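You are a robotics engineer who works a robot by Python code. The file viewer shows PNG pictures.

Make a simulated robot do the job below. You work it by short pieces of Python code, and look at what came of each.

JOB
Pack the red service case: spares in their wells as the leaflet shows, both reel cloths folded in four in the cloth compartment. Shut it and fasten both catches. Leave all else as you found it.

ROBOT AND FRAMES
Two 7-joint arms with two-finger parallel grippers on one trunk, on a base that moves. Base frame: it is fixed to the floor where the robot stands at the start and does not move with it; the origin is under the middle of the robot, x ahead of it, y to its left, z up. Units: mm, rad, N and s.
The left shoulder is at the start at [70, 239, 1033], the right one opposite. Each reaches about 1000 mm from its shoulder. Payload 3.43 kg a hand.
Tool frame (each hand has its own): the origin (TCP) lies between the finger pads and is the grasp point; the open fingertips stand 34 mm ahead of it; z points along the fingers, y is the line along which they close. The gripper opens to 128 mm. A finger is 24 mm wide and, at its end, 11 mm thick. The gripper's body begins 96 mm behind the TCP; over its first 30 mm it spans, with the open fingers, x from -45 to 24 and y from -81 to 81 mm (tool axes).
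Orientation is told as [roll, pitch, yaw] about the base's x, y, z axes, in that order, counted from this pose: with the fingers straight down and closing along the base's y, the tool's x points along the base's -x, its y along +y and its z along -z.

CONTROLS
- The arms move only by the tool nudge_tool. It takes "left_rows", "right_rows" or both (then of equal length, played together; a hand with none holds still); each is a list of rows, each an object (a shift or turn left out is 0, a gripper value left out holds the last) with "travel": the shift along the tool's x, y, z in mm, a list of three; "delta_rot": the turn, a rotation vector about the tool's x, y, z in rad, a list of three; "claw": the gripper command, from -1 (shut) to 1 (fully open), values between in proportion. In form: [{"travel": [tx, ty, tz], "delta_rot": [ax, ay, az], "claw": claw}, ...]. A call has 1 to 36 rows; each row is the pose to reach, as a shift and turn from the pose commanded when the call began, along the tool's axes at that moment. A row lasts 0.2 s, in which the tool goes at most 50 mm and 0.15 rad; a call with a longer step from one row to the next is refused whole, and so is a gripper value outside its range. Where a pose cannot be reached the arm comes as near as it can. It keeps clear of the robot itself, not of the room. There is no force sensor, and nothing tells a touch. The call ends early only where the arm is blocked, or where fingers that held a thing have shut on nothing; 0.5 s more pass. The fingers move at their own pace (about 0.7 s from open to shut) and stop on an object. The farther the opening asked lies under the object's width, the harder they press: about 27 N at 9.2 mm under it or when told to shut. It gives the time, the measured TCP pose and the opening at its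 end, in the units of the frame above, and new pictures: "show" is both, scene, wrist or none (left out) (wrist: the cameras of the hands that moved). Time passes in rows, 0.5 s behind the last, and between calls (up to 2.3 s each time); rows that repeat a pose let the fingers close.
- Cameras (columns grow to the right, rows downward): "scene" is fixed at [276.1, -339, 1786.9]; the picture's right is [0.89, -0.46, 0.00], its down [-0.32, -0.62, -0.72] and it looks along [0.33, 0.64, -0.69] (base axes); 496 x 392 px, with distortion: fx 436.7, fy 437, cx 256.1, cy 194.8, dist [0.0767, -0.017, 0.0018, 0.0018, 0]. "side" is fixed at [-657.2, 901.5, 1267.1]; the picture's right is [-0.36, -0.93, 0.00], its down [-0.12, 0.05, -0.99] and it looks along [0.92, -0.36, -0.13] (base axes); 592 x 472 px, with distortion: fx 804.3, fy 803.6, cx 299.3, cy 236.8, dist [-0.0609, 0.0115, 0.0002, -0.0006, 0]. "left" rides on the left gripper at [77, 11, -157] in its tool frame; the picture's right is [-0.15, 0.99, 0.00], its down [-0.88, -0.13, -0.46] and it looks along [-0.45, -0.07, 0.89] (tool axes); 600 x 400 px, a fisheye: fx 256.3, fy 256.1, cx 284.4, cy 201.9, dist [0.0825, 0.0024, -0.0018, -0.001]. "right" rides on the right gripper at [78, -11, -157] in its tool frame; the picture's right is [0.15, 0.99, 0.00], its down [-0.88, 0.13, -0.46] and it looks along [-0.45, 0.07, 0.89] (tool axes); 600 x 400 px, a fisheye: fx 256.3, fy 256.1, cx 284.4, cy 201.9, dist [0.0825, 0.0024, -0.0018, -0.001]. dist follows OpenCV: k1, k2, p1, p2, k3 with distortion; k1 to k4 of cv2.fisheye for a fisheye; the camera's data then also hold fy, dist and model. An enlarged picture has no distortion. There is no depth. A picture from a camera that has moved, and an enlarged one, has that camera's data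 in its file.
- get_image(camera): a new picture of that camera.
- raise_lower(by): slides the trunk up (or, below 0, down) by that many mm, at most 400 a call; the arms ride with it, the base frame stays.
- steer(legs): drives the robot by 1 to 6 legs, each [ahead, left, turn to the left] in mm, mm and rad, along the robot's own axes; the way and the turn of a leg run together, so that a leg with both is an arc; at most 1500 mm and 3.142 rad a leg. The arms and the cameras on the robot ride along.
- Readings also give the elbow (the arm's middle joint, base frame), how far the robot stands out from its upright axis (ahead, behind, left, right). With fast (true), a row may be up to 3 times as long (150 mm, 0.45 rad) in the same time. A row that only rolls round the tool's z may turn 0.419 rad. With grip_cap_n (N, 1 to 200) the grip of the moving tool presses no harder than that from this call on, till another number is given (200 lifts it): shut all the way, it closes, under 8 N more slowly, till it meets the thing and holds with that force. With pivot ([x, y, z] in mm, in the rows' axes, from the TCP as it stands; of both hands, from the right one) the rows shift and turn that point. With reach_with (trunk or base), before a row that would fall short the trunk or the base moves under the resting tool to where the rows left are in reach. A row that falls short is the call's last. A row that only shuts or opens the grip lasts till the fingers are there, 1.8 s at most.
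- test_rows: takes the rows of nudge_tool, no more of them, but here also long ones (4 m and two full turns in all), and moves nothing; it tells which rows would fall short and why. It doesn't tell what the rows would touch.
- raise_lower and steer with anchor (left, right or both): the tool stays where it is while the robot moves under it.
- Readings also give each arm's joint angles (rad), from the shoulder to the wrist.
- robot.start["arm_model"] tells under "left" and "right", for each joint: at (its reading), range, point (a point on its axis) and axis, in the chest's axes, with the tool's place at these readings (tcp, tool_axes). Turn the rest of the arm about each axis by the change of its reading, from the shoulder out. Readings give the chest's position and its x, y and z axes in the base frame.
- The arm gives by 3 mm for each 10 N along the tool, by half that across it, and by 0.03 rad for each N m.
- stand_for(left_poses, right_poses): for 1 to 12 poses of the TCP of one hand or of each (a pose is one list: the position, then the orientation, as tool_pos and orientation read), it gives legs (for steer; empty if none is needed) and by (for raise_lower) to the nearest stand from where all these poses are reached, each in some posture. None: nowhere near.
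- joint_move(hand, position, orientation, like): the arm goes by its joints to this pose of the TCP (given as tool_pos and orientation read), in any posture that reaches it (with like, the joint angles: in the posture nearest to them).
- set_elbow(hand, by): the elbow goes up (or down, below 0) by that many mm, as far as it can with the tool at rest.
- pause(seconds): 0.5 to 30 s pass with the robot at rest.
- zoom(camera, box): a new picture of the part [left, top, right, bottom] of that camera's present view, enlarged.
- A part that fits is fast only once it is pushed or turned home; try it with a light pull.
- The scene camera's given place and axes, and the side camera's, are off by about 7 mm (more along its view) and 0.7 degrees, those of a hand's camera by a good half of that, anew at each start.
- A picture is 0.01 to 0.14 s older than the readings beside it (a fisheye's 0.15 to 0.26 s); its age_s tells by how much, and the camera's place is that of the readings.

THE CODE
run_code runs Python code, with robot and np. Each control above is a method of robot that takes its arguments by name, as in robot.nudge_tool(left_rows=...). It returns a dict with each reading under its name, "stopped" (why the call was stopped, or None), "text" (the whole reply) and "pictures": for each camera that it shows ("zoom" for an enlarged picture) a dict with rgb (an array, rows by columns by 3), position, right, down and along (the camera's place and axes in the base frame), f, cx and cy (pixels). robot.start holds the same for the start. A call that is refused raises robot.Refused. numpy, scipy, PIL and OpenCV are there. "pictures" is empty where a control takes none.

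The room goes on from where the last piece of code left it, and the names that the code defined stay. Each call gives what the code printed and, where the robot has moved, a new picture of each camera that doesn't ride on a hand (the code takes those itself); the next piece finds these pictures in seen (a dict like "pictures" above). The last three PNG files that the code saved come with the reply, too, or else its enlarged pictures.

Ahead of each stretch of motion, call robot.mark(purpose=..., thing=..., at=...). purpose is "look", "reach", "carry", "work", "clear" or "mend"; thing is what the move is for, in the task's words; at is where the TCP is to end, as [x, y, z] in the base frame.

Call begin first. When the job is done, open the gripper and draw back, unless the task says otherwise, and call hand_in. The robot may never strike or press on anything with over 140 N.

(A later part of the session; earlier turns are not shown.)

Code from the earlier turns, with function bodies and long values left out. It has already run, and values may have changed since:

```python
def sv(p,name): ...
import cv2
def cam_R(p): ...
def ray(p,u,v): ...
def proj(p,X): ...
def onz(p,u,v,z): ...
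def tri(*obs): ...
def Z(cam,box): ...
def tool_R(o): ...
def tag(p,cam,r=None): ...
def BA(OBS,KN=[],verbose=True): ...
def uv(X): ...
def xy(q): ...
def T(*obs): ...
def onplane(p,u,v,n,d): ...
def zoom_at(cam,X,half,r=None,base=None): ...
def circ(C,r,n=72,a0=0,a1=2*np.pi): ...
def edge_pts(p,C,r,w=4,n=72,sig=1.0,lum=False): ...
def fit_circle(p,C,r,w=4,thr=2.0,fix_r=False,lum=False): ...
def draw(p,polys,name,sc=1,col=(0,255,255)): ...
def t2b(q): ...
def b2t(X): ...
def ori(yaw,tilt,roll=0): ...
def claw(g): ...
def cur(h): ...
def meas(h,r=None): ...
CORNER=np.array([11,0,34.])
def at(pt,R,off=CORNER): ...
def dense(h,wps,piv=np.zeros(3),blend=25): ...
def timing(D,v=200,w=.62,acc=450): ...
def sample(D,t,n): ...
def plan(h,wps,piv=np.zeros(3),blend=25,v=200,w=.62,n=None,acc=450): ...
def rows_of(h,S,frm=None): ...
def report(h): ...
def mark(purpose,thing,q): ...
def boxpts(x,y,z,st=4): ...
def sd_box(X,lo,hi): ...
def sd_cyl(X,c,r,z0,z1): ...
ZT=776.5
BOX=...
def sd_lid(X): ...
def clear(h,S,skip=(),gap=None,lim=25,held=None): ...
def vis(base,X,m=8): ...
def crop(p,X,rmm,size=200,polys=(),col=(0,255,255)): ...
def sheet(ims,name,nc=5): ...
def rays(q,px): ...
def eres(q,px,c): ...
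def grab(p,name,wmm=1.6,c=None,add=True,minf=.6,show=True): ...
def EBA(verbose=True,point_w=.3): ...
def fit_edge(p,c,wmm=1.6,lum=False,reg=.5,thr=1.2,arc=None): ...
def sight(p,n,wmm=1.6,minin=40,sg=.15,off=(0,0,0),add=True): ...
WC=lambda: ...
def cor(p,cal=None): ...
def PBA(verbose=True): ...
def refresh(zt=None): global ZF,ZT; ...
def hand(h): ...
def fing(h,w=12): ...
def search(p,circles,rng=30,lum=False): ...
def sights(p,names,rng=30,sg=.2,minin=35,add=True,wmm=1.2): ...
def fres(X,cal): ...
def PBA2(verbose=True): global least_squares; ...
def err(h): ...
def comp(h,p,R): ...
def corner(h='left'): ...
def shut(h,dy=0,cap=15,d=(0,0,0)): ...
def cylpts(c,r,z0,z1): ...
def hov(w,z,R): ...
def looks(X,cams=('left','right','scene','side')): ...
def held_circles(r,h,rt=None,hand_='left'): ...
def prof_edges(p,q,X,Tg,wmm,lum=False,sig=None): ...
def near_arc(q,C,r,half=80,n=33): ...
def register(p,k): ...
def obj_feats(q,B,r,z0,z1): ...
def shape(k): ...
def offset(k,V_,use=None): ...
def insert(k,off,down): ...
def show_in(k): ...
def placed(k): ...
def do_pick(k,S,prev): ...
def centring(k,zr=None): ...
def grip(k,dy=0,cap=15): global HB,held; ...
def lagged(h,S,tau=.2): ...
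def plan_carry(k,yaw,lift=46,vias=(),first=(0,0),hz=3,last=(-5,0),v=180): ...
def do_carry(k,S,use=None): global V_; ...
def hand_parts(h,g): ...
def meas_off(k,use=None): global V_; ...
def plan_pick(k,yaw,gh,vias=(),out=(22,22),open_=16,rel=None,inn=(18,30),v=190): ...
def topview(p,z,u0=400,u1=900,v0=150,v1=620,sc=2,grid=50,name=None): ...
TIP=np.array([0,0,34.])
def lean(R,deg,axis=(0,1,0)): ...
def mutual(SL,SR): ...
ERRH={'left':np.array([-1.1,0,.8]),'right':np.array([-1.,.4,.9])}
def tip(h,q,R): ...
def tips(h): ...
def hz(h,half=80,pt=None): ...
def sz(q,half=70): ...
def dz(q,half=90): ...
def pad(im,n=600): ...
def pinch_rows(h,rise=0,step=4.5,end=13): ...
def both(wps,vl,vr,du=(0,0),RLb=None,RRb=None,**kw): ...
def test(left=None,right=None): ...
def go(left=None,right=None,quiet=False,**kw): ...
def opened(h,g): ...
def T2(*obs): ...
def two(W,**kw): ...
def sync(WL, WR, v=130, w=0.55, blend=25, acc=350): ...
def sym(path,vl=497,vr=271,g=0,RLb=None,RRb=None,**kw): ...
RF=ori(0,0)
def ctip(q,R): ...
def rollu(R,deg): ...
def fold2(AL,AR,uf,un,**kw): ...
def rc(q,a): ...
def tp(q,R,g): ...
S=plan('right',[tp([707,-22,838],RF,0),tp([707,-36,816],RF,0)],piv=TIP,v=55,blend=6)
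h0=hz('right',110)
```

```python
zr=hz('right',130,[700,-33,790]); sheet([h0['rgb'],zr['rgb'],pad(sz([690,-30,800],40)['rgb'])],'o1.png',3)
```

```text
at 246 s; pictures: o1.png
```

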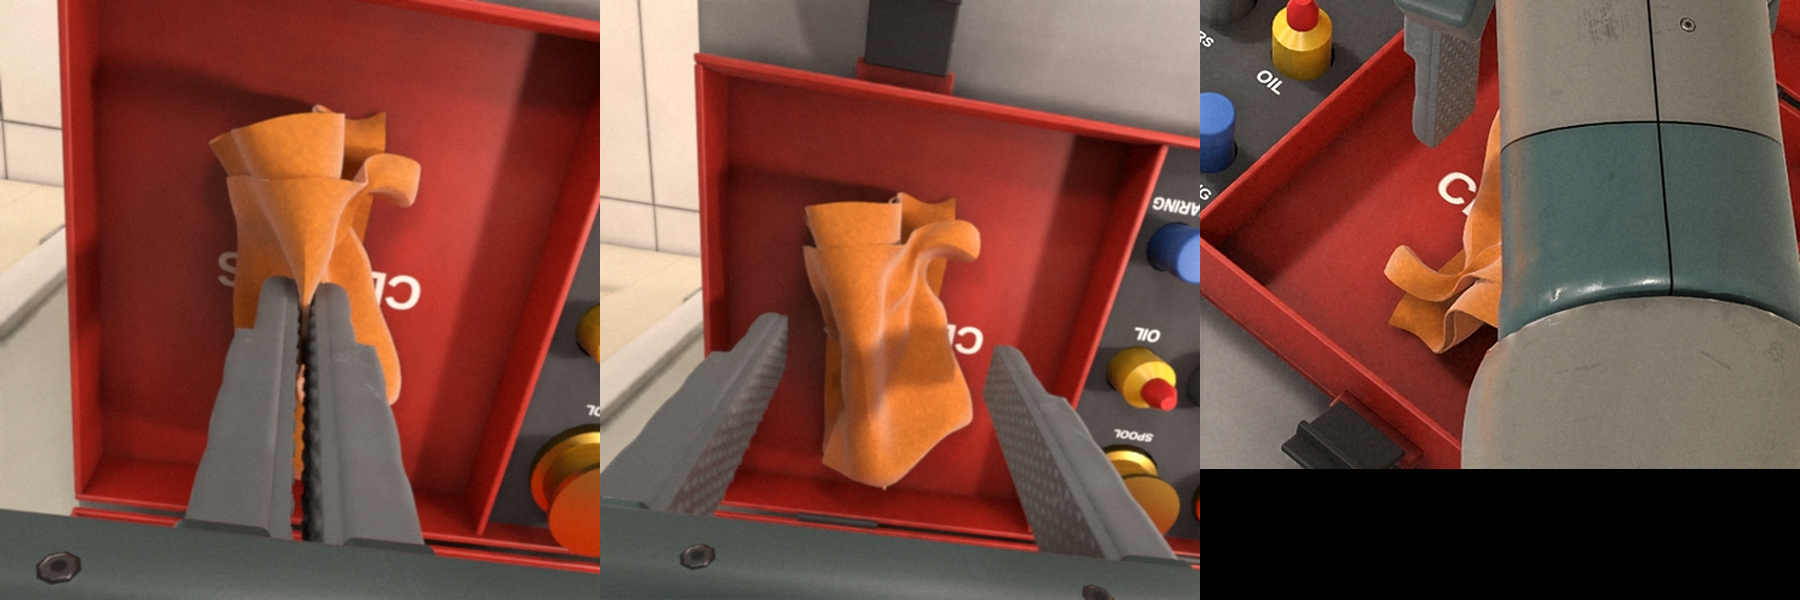

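```python
zr=hz('right',75,[715,-33,795]); sheet([zr['rgb'],topview(zr,786,610,810,-130,70,3,25),topview(zr,820,610,810,-130,70,3,25)],'o1.png',3); sv(dz([706,-30,830],60),'o2.png')
```

```text
at 246 s; pictures: o1.png, o2.png
```

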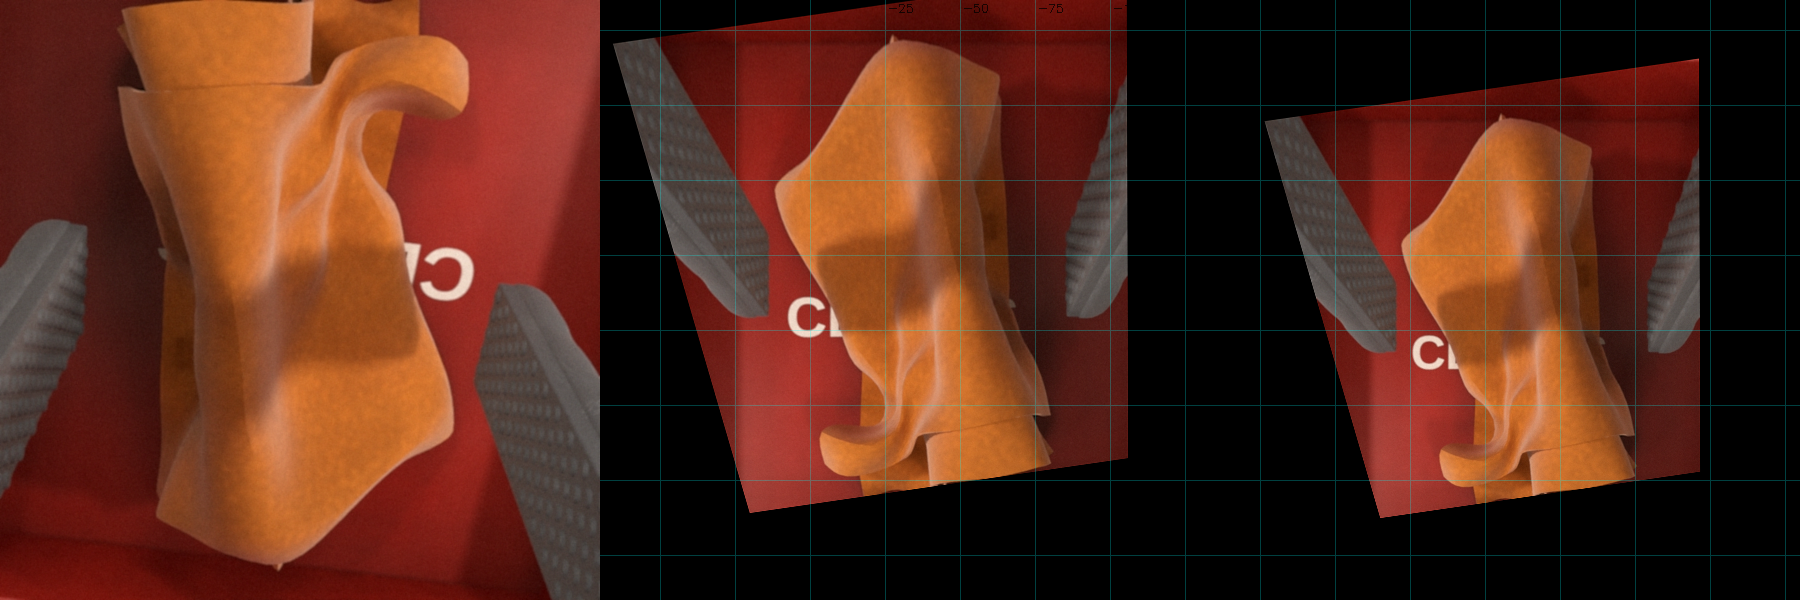

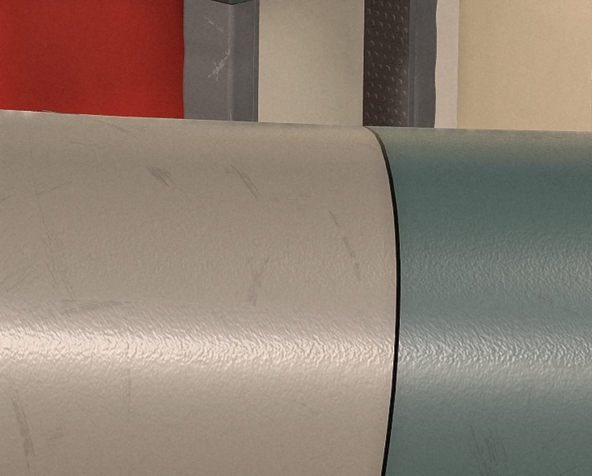

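```python
S=[tp([712,-38,816],RF,68),tp([719,-41,815],RF,48),tp([722,-41.5,812],RF,31),tp([722,-41.5,804],RF,28),tp([722,-41.5,796],RF,28),tp([722,-41.5,789],RF,28),tp([722,-41.5,784.2],RF,28)]
test(right=S); mark('mend','orange reel cloth',S[-1][0]); r=go(right=S); print(tips('right'))
```

```text
every row is in reach
right tcp [721.2 -41.5 820.9] err [-1.4  0.4  4.6] rot err mrad [-0.  -2.  -1.7] gap 27.7 elbow [ 434.5 -227.7 1045. ] q [1.599, 0.504, -1.548, 1.187, 1.578, -1.607, 0.677]
(array([721.3, -41.5, 786.9]), array([722.6, -41.9, 782.3]))
at 248 s; pictures: scene, side
```

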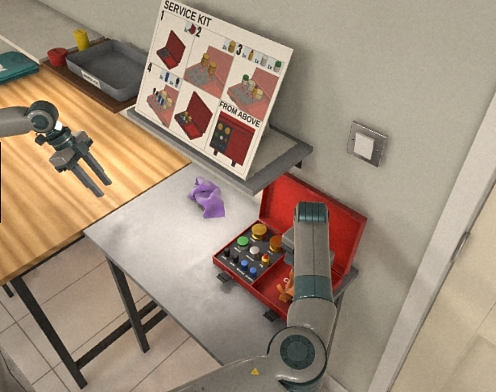

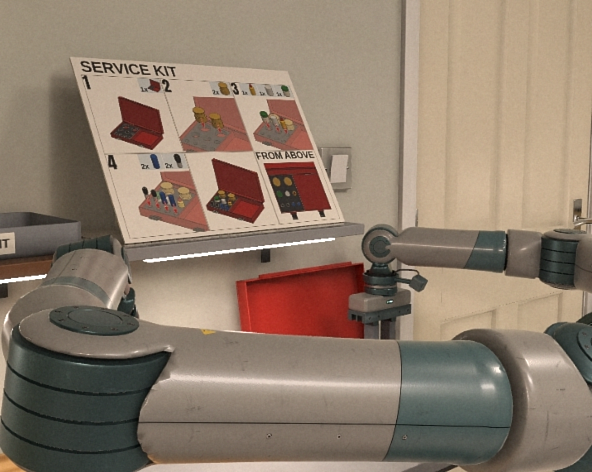

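```python
sv(hz('right',110),'o1.png')
```

```text
at 248 s; pictures: o1.png
```

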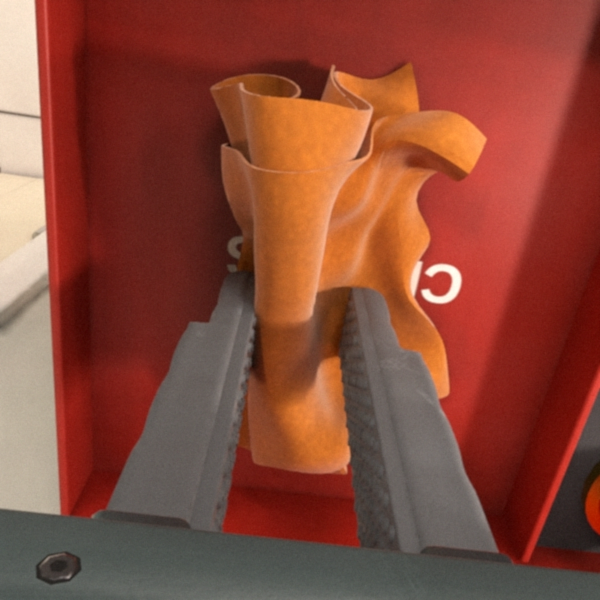

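```python
p,R,_=cur('right'); S=[(p+[0,dv,.8],R,float(g)) for g,dv in((35,.5),(43,1),(51,1.5),(59,2),(67,2.5),(75,3))]
test(right=S); mark('mend','orange reel cloth',S[-1][0]); r=go(right=S); print(tips('right'))
```

```text
every row is in reach
right tcp [721.5 -39.6 820.4] err [-1.1 -0.7  3.3] rot err mrad [ 3.  -0.  -5.7] gap 74.9 elbow [ 434.9 -226.7 1047. ] q [1.599, 0.501, -1.557, 1.182, 1.585, -1.599, 0.681]
(array([721.5, -39.5, 786.4]), array([722.6, -38.9, 783.1]))
at 256 s; pictures: scene, side
```

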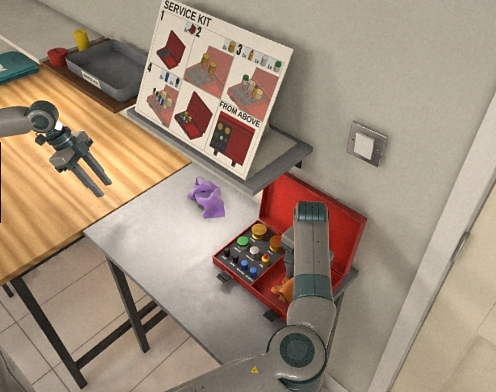

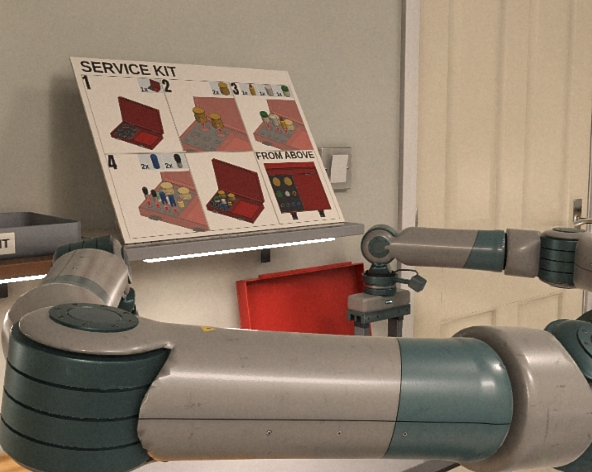

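```python
sheet([hz('right',120,[705,-38,790])['rgb'],pad(sz([690,-30,800],40)['rgb'])],'o1.png',2)
```

```text
at 256 s; pictures: o1.png
```

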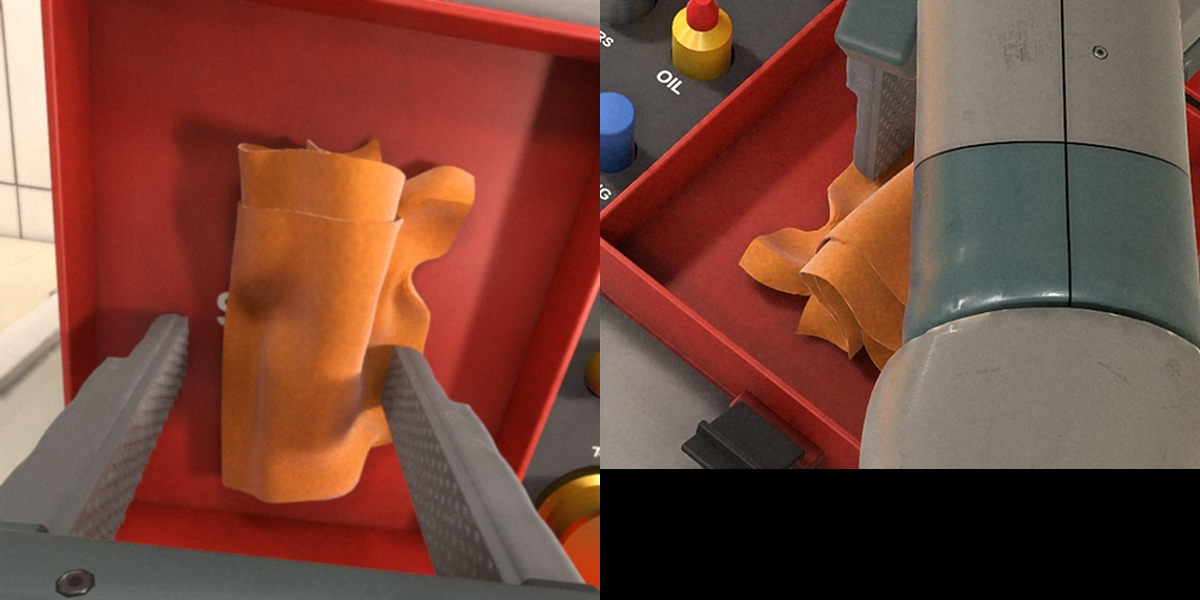

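```python
S=[tp([722,-39,796],RF,75),tp([719,-36,808],RF,68),tp([714,-28,811],RF,52),tp([712,-25,808],RF,47),tp([712,-25,800],RF,47),tp([712,-25,792],RF,47),tp([712,-25,784.4],RF,47)]
test(right=S); mark('mend','orange reel cloth',S[-1][0]); r=go(right=S); print(tips('right')); h0=hz('right',120,[705,-38,790])
p,R,_=cur('right'); S=[(p+[0,dv,.5],R,float(g)) for g,dv in((54,-2),(61,-4),(68,-6),(75,-8),(82,-10))]
test(right=S); r=go(right=S); print(tips('right'))
```

```text
every row is in reach
right tcp [711.6 -25.  821. ] err [-1.   0.4  4.5] rot err mrad [2.  2.  1.3] gap 46.4 elbow [ 435.3 -225.8 1045. ] q [1.592, 0.501, -1.541, 1.234, 1.576, -1.609, 0.726]
(array([711.6, -25. , 787. ]), array([712.6, -25.4, 782.5]))
every row is in reach
right tcp [711.4 -34.5 819.7] err [-1.2  0.9  2.7] rot err mrad [ 2.  -2.   3.3] gap 82.1 elbow [ 431.4 -232.9 1048. ] q [1.616, 0.517, -1.578, 1.239, 1.602, -1.592, 0.712]
(array([711.4, -34.4, 785.7]), array([712.6, -35.4, 783. ]))
at 259 s; pictures: scene, side, 650_zoom.png
```

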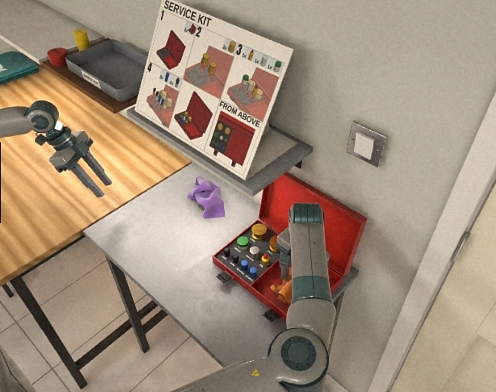

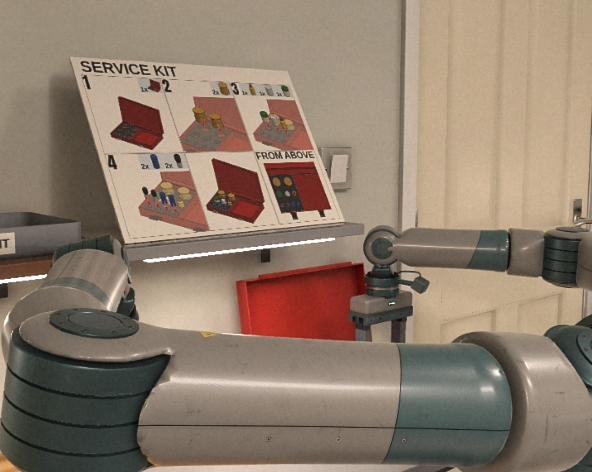

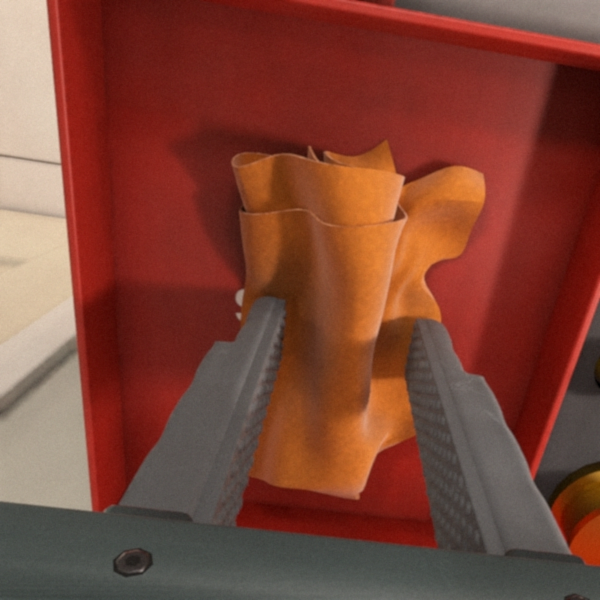

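```python
sheet([h0['rgb'],hz('right',120,[705,-38,790])['rgb'],pad(sz([690,-30,800],40)['rgb'])],'o1.png',3)
```

```text
at 259 s; pictures: o1.png
```

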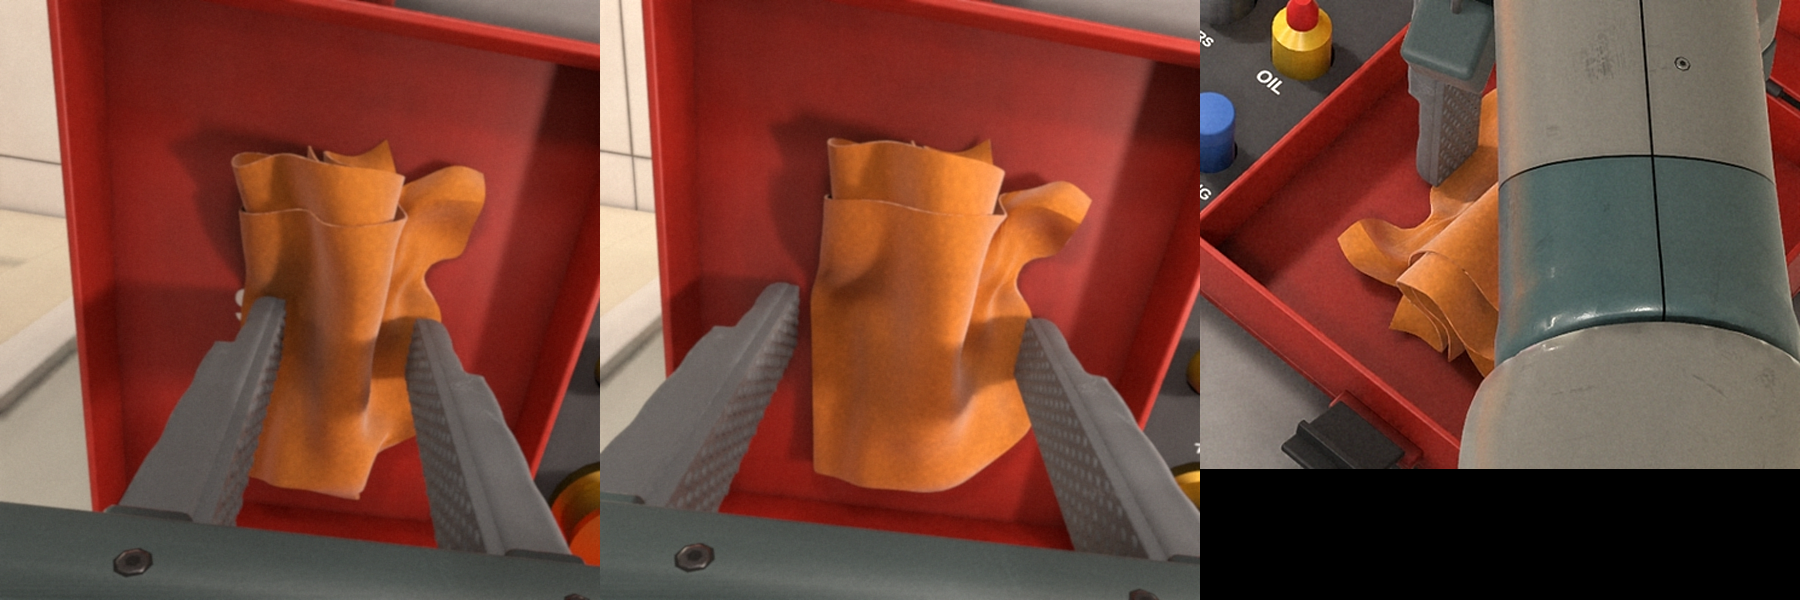

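```python
BOX.pop('purple2',None); BOX['purple']=((712,300,ZT),(850,490,818))
RP=ori(-35,50)
SR=plan('right',[tp([711,-36,812],RF,80),tp([700,-68,850],RF,40)],piv=TIP,v=90,blend=12)
SL=plan('left',[(tip('left',[540,300,885],ori(-48,40)),ori(-48,40),20),(tip('left',[615,30,865],RP),RP,0)],piv=TIP,v=200,blend=80)
clear('left',SL); clear('right',SR); mutual(SL,SR); test(SL,SR)
mark('mend','orange reel cloth',SL[-1][0]); r=go(SL,SR)
```

```text
17 rows; near: []
6 rows; near: [(12.8, 'finger', 'table', 0), (23.1, 'finger', 'wR', 0)]
hands apart (87.4, 'finger', 'finger', 16)
every row is in reach
left tcp [593.3  45.1 886.8] err [-1.8  0.2  0.9] rot err mrad [ 1.1  6.1 -6.9] gap 0.0 elbow [ 465.6  478.7 1121. ] q [1.796, 0.188, -1.796, 1.965, 0.805, -1.07, 1.48]
right tcp [699.6 -68.2 883.8] err [-1.   0.2  1.7] rot err mrad [2.  2.  1.3] gap 40.0 elbow [ 416.9 -256.2 1081. ] q [1.693, 0.578, -1.541, 1.272, 1.639, -1.689, 0.691]
at 264 s; pictures: scene, side
```

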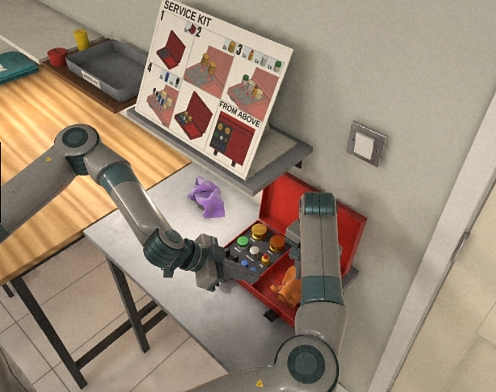

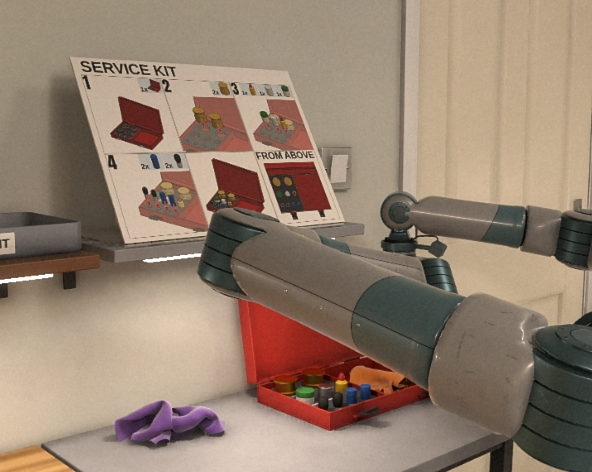

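```python
zl=hz('left',50,[690,-30,795]); zr=hz('right',85,[705,-30,790]); s_=sz([700,-30,795],32)
sheet([zl['rgb'],zr['rgb'],pad(s_['rgb']),topview(zr,790,610,810,-130,70,3,25)],'o1.png',2)
```

```text
at 264 s; pictures: o1.png
```

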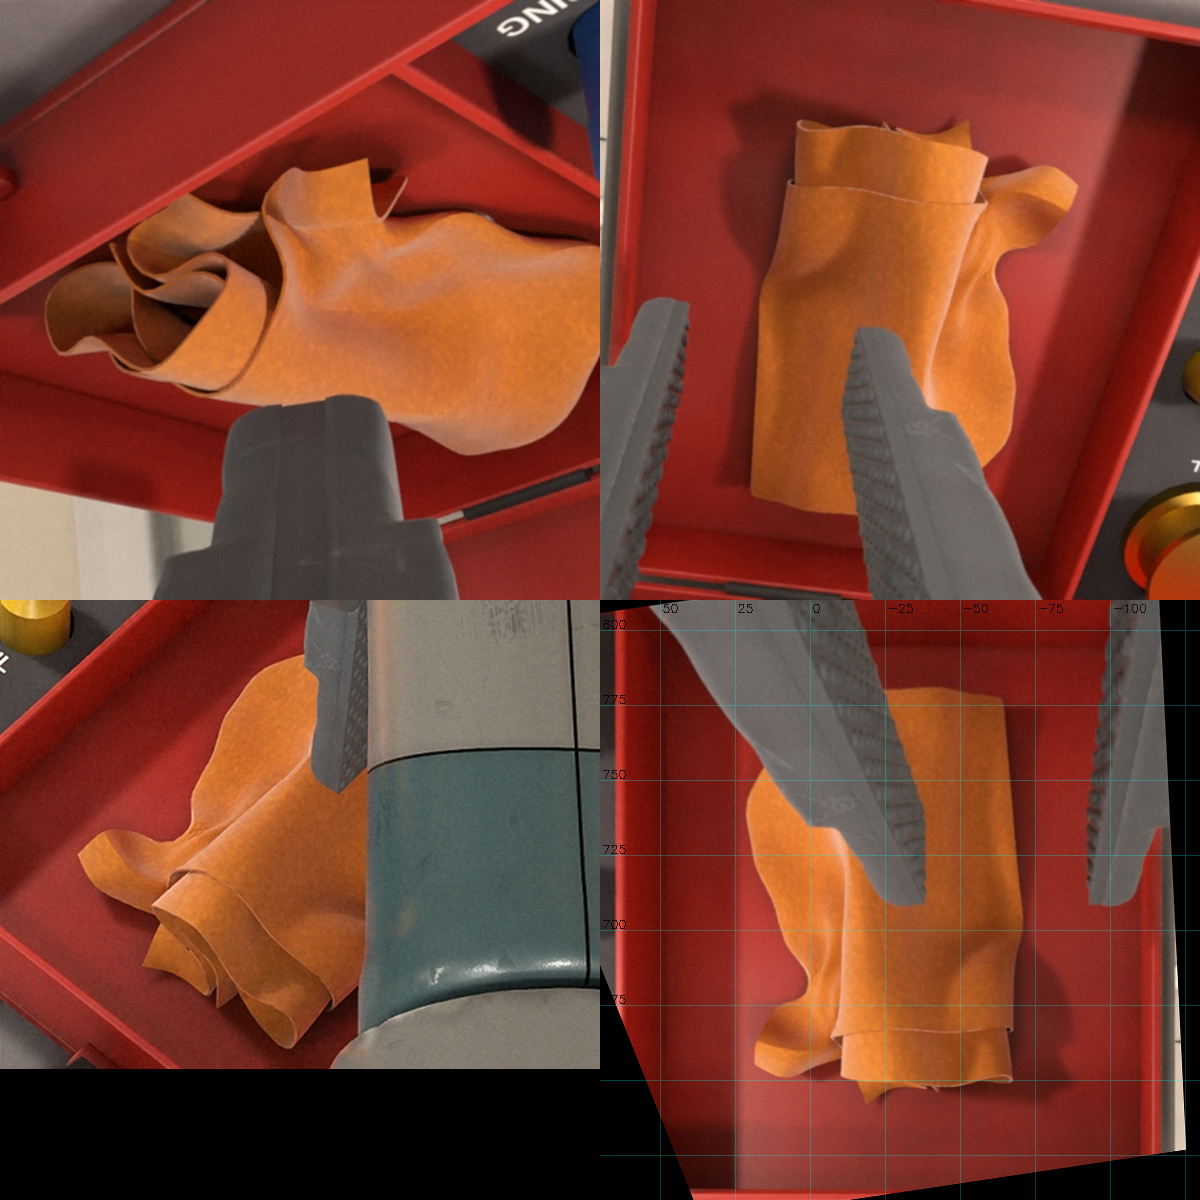

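```python
import inspect
s=robot.get_image(camera='scene')['pictures']['scene']
d=robot.get_image(camera='side')['pictures']['side']
import PIL.Image as Image
a=cv2.resize(s['rgb'],None,fx=2,fy=2,interpolation=cv2.INTER_CUBIC); Image.fromarray(a).save('a.png')
z1=sz([700,0,800],45); sv(z1,'b.png')
pl=hand('left'); pr=hand('right')
sheet([pl['rgb'],pr['rgb']],'c.png',2)
print(z1['rgb'].shape)
print(TIP,CORNER,ERRH)
```

```text
(388, 496, 3)
[ 0.  0. 34.] [11.  0. 34.] {'left': array([-1.4,  0. ,  1. ]), 'right': array([-0.6,  0.4,  1.9])}
at 264 s; pictures: a.png, b.png, c.png
```

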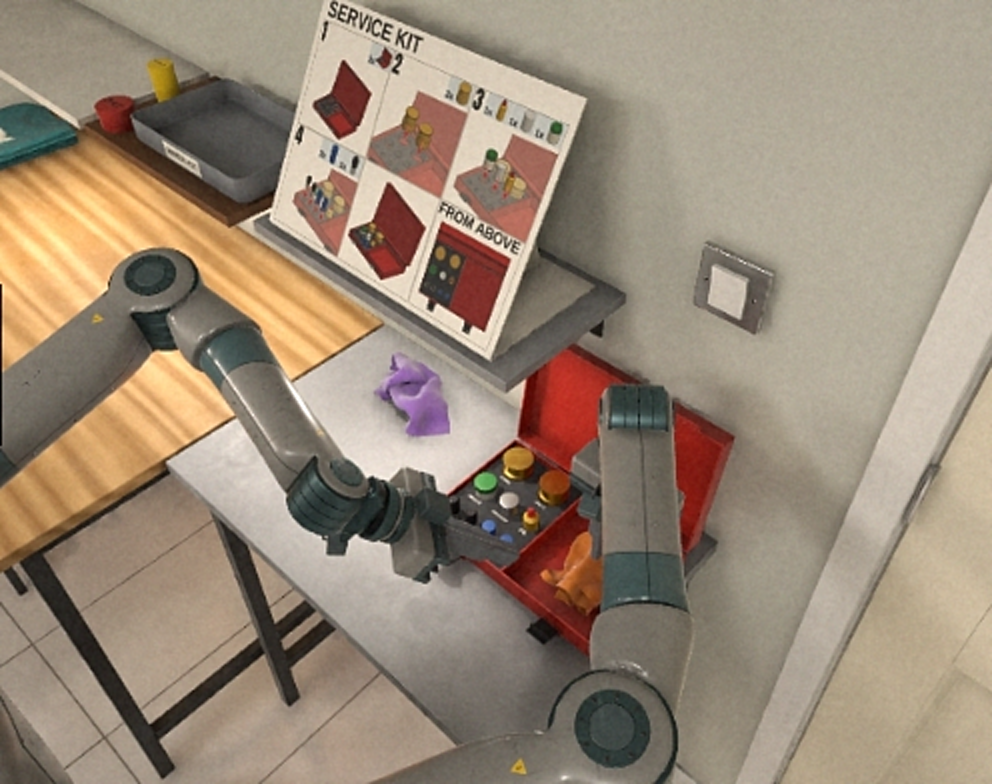

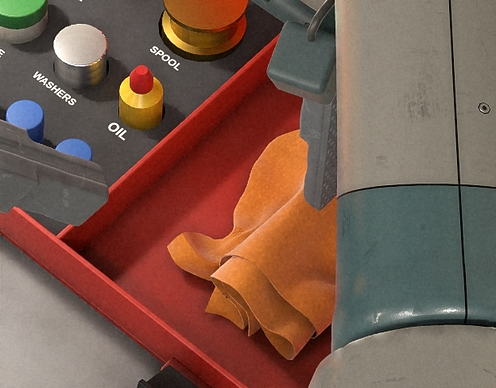

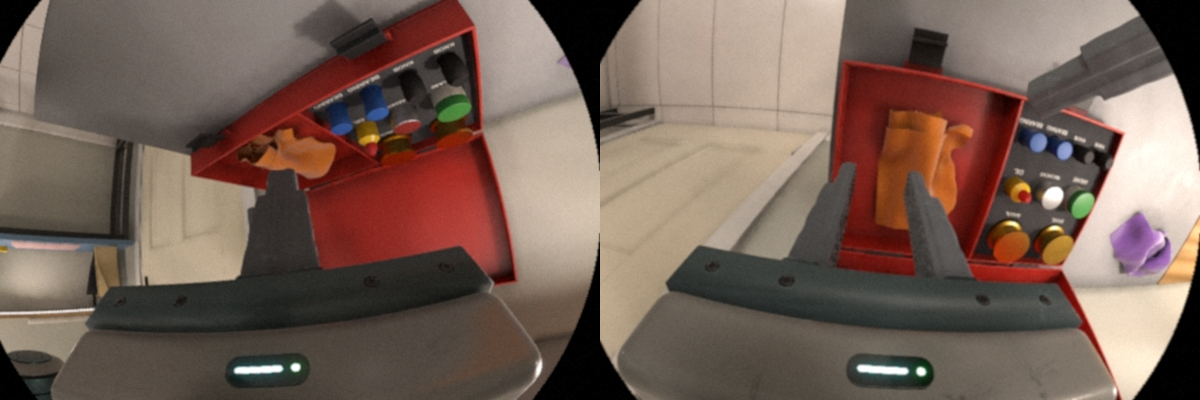

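```python
zl=hz('left',45,[690,-25,795]); zr=hz('right',75,[700,-25,790])
def big(p,k=2): return cv2.resize(p['rgb'],None,fx=k,fy=k,interpolation=cv2.INTER_CUBIC)
Image.fromarray(big(zl)[::-1,::-1]).save('a.png'); Image.fromarray(big(zr)[::-1,::-1]).save('b.png')
z2=sz([680,-20,790],24); Image.fromarray(big(z2)).save('c.png')
print(zl['rgb'].shape,zr['rgb'].shape)
```

```text
(600, 600, 3) (600, 600, 3)
at 264 s; pictures: a.png, b.png, c.png
```

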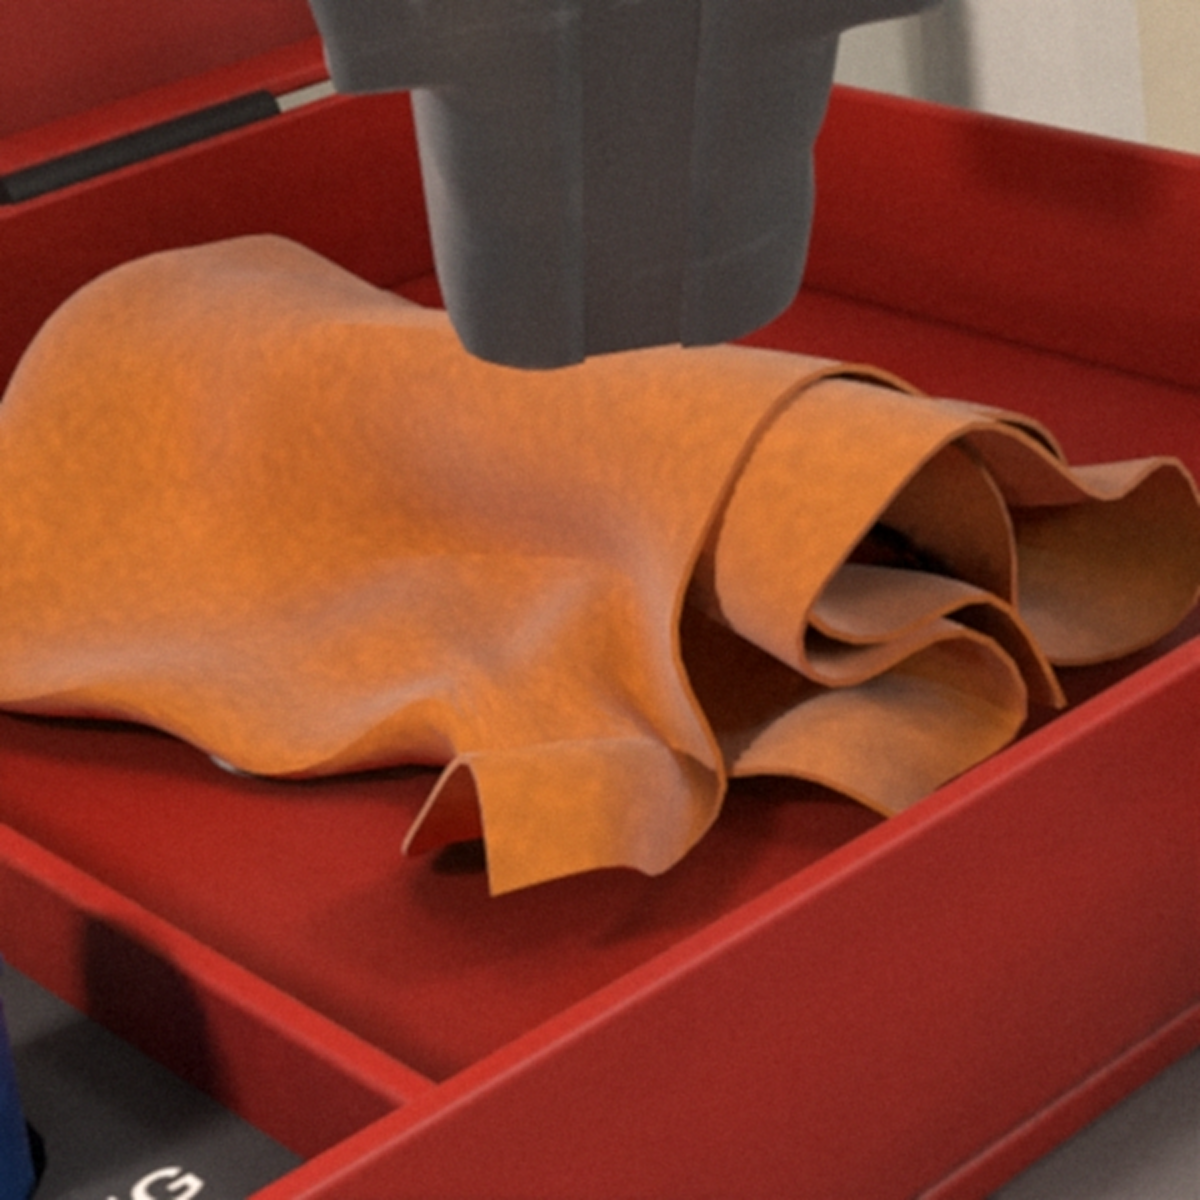

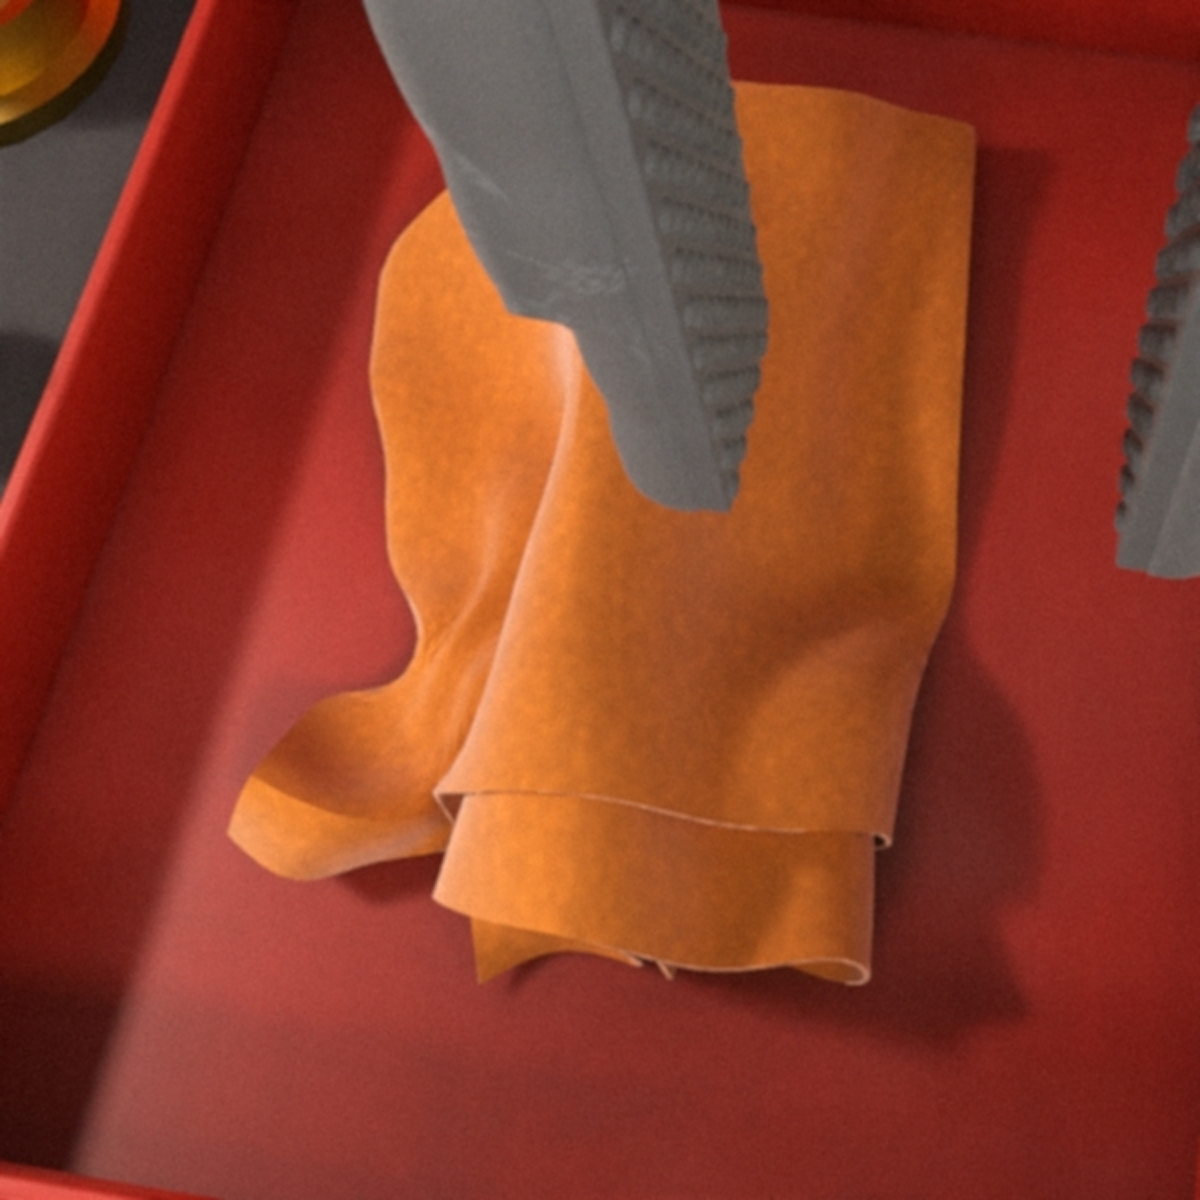

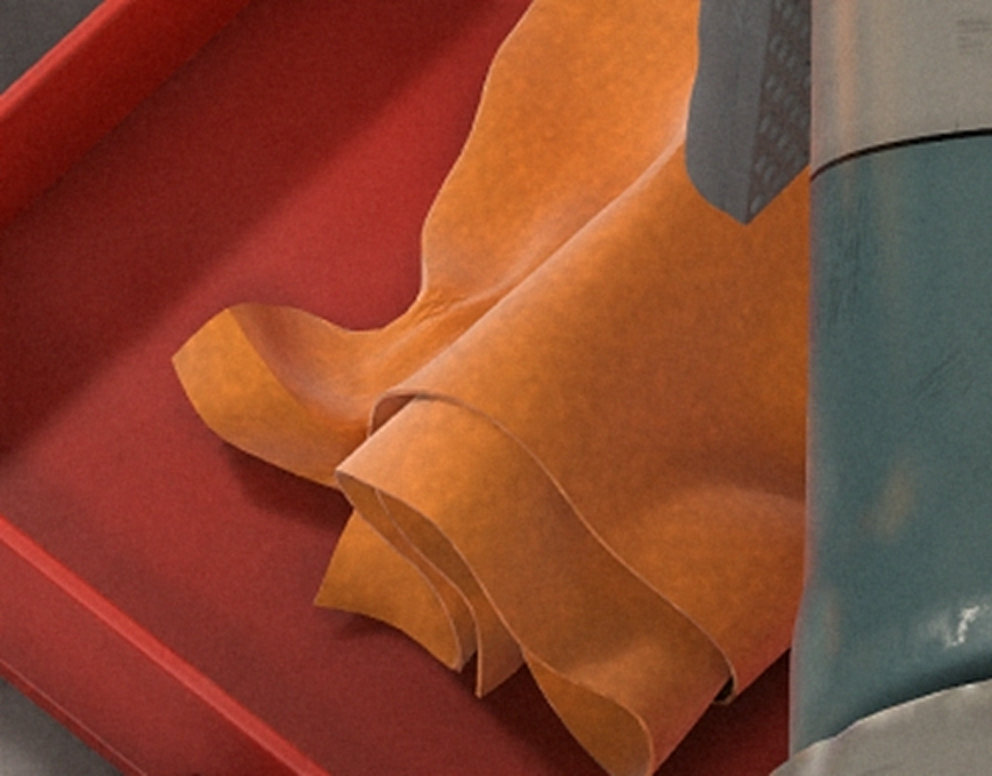

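```python
def U(p,x,y,k=2,flip=True):
    H,W=p['rgb'].shape[:2]
    x,y=(x+.5)/k-.5,(y+.5)/k-.5
    return (p,W-1-x,H-1-y) if flip else (p,x,y)
print('L1 corner',T2(U(zl,492,893),U(zr,228,832),U(z2,172,360,flip=False)))
print('L2 corner',T2(U(zr,480,983),U(z2,316,603,flip=False)))
print('L3 corner',T2(U(zl,1062,706),U(zr,670,977),U(z2,480,695,flip=False)))
print('L2 bend',T2(U(zl,808,620),U(zr,433,897),U(z2,337,471,flip=False)))
print('L1 roll near',T2(U(zr,888,845),U(z2,730,700,flip=False)))
print('L2 roll near',T2(U(zr,866,975),U(z2,652,745,flip=False)))
for z in (785,790,795,800):
    print(z,[np.round(b2t(onz(cor(zr),*U(zr,x,y)[1:],z)),1)[:2].tolist() if False else None for x,y in []])
topview(zr,792,620,800,-120,60,5,10,'a.png')
```

```text
L1 corner (array([655.2,  16.8, 792.5]), [0.3, 0.8, 1.0])
L2 corner (array([642.8, -18.6, 786.3]), [0.7, 0.7])
L3 corner (array([647.1, -42.6, 786.3]), [0.4, 0.7, 0.8])
L2 bend (array([649.9, -15.2, 805.3]), [0.1, 0.9, 0.9])
L1 roll near (array([667.3, -67.3, 787. ]), [0.2, 0.2])
L2 roll near (array([649.8, -67.7, 798. ]), [0.5, 0.5])
785 []
790 []
795 []
800 []
at 264 s; pictures: a.png
```

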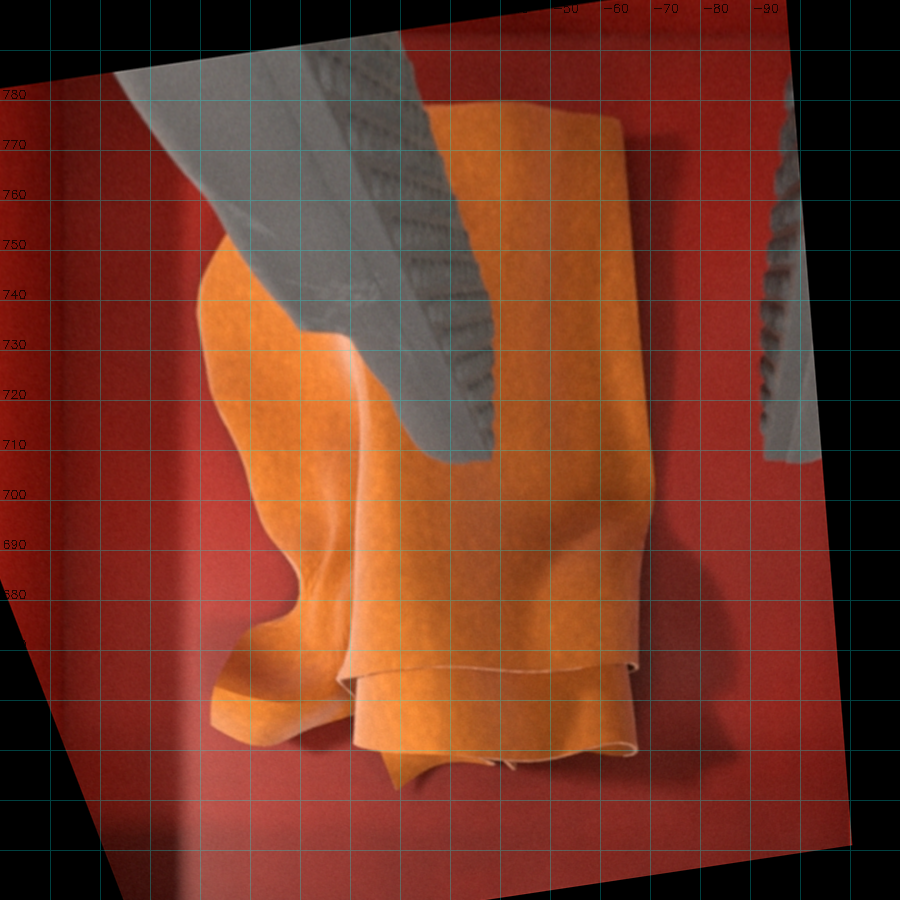

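```python
RA=ori(0,50); RB=ori(0,4)
qL=ctip([676,-62.5,783.2],RA); qR=ctip([746,-60,783.8],RB)
print(qL,qR)
def W(h,q,R,g): return (tip(h,q,R),R,float(g))
SL=plan('left',[W('left',qL+[-14,8,50],RA,24),W('left',qL+[0,0,24],RA,24),W('left',qL,RA,24)],piv=TIP,v=120,blend=15,acc=300)
SR=plan('right',[W('right',qR+[0,0,35],RB,26),W('right',qR,RB,26)],piv=TIP,v=120,blend=15,acc=300,n=len(SL))
clear('left',SL,skip=['table']); clear('right',SR,skip=['table']); mutual(SL,SR); test(SL,SR)
# whole later path, for reach
path=[(-45,815,5),(-10,875,18),(35,918,28),(20,880,28),(-30,835,28),(-80,795,25)]
WL=[W('left',[qL[0],v,z+qL[2]-785],rollu(RA,r*.7),0) for v,z,r in path]; WR=[W('right',[qR[0],v,z],rollu(RB,r),0) for v,z,r in path]
TL=SL+WL; TR=SR+WR
clear('left',WL,skip=['table']); clear('right',WR,skip=['table']); mutual(WL,WR); test(TL,TR)
```

```text
[683.1 -62.5 791.6] [757.  -60.  784.6]
10 rows; near: [(16.7, 'finger', 'wF', 9), (20.5, 'finger', 'wR', 9)]
10 rows; near: [(22.3, 'finger', 'wR', 9)]
hands apart (46.4, 'body', 'cam', 7)
every row is in reach
6 rows; near: [(10.5, 'finger', 'wR', 5), (18.8, 'finger', 'wF', 5)]
6 rows; near: [(5.3, 'finger', 'wR', 5), (24.3, 'body', 'shelf', 2)]
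hands apart (52.5, 'body', 'cam', 4)
left hand would fall short: row 16 (row 16: joint 2 at its end (1 is at the shoulder); short by 37.0 mm and 0.017 rad; no clear posture reaches the last pose from here; it does with the base -71.0 mm ahead and -71.0 to the left; it does with the tool turned by [-0.175, 0.0, -0.192] rad about the base axes; with reach_with the robot looks for a place from which the rows are in reach)
Traceback (most recent call last):
  File "code161", line 12, in <module>
    clear('left',WL,skip=['table']); clear('right',WR,skip=['table']); mutual(WL,WR); test(TL,TR)
                                                                                      ~~~~^^^^^^^
  File "code83", line 9, in test
    if 'every row is in reach' not in r['text']: raise RuntimeError('out of reach, not moving')
                                                 ^^^^^^^^^^^^^^^^^^^^^^^^^^^^^^^^^^^^^^^^^^^^^^
RuntimeError: out of reach, not moving
at 264 s; pictures: scene, side
```

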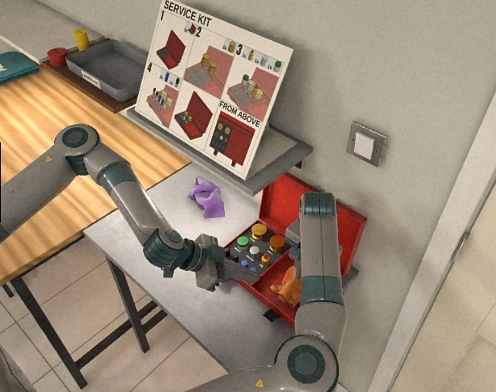

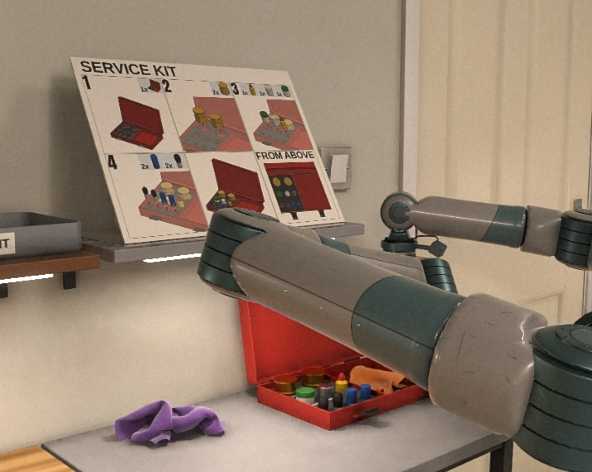

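```python
for vend,rl,yw in [(-88,0,0),(-88,5,-8),(-82,0,0),(-90,10,-15)]:
    path=[(-45,815,5),(-10,875,18),(35,918,28),(20,880,28),(-30,835,28),(vend,795,20)]
    WL=[W('left',[qL[0],v,z+qL[2]-785],rollu(ori(yw,50),rl),0) for v,z,r in path]; WR=[W('right',[qR[0],v,z],rollu(RB,r),0) for v,z,r in path]
    try: test(SL+WL,SR+WR); print('ok',vend,rl,yw)
    except Exception as e: print('no',vend,rl,yw)
```

```text
every row is in reach
ok -88 0 0
every row is in reach
ok -88 5 -8
every row is in reach
ok -82 0 0
every row is in reach
ok -90 10 -15
at 264 s; pictures: scene, side
```

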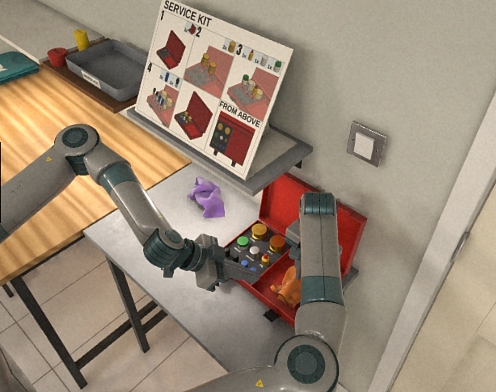

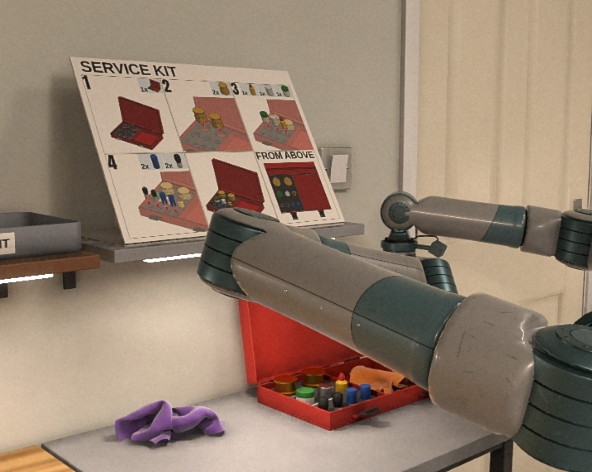

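```python
mark('mend','orange reel cloth',qR)
r=go(SL,SR)
print(tips('left'),tips('right'))
```

```text
left tcp [656.1 -61.8 818.4] err [-2.3  0.7  5.9] rot err mrad [ 0.  -7.3  1.3] gap 24.8 elbow [ 443.4  266.2 1054. ] q [1.662, -0.318, -1.845, 1.293, 0.843, -1.412, 1.787]
right tcp [753.8 -60.  822. ] err [-1.4  0.4  5.4] rot err mrad [ 5.  -0.2 -0.3] gap 25.9 elbow [ 437.1 -221.2 1049. ] q [1.628, 0.487, -1.592, 1.087, 1.576, -1.538, 0.593]
(array([682.3, -61.8, 796.7]), array([684.5, -62.5, 790.6])) (array([756.2, -59.8, 788.1]), array([757.6, -60.4, 782.7]))
at 266 s; pictures: scene, side
```

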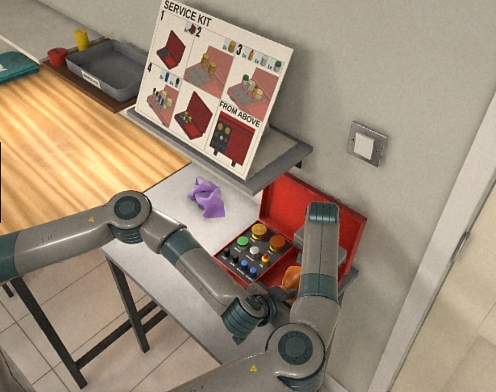

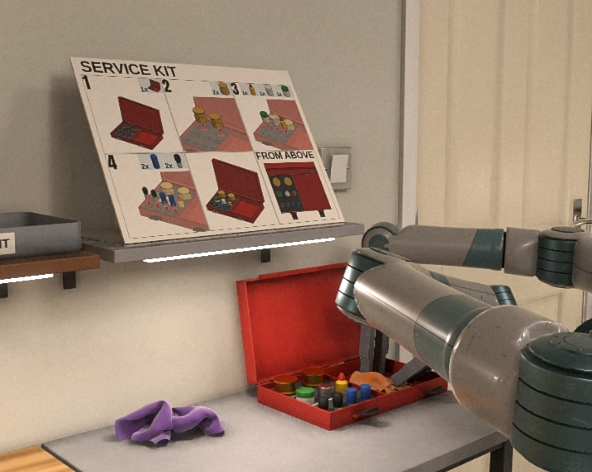

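```python
zl=hz('left',60); zr=hz('right',60)
Image.fromarray(big(zl,1.5)[::-1,::-1]).save('a.png'); Image.fromarray(big(zr,1.5)[::-1,::-1]).save('b.png')
z2=sz([700,-40,790],32); Image.fromarray(big(z2)).save('c.png'); print(corner('left'),corner('right'))
```

```text
[675.3 -61.8 788.3] [745.2 -59.8 787.3]
at 266 s; pictures: a.png, b.png, c.png
```

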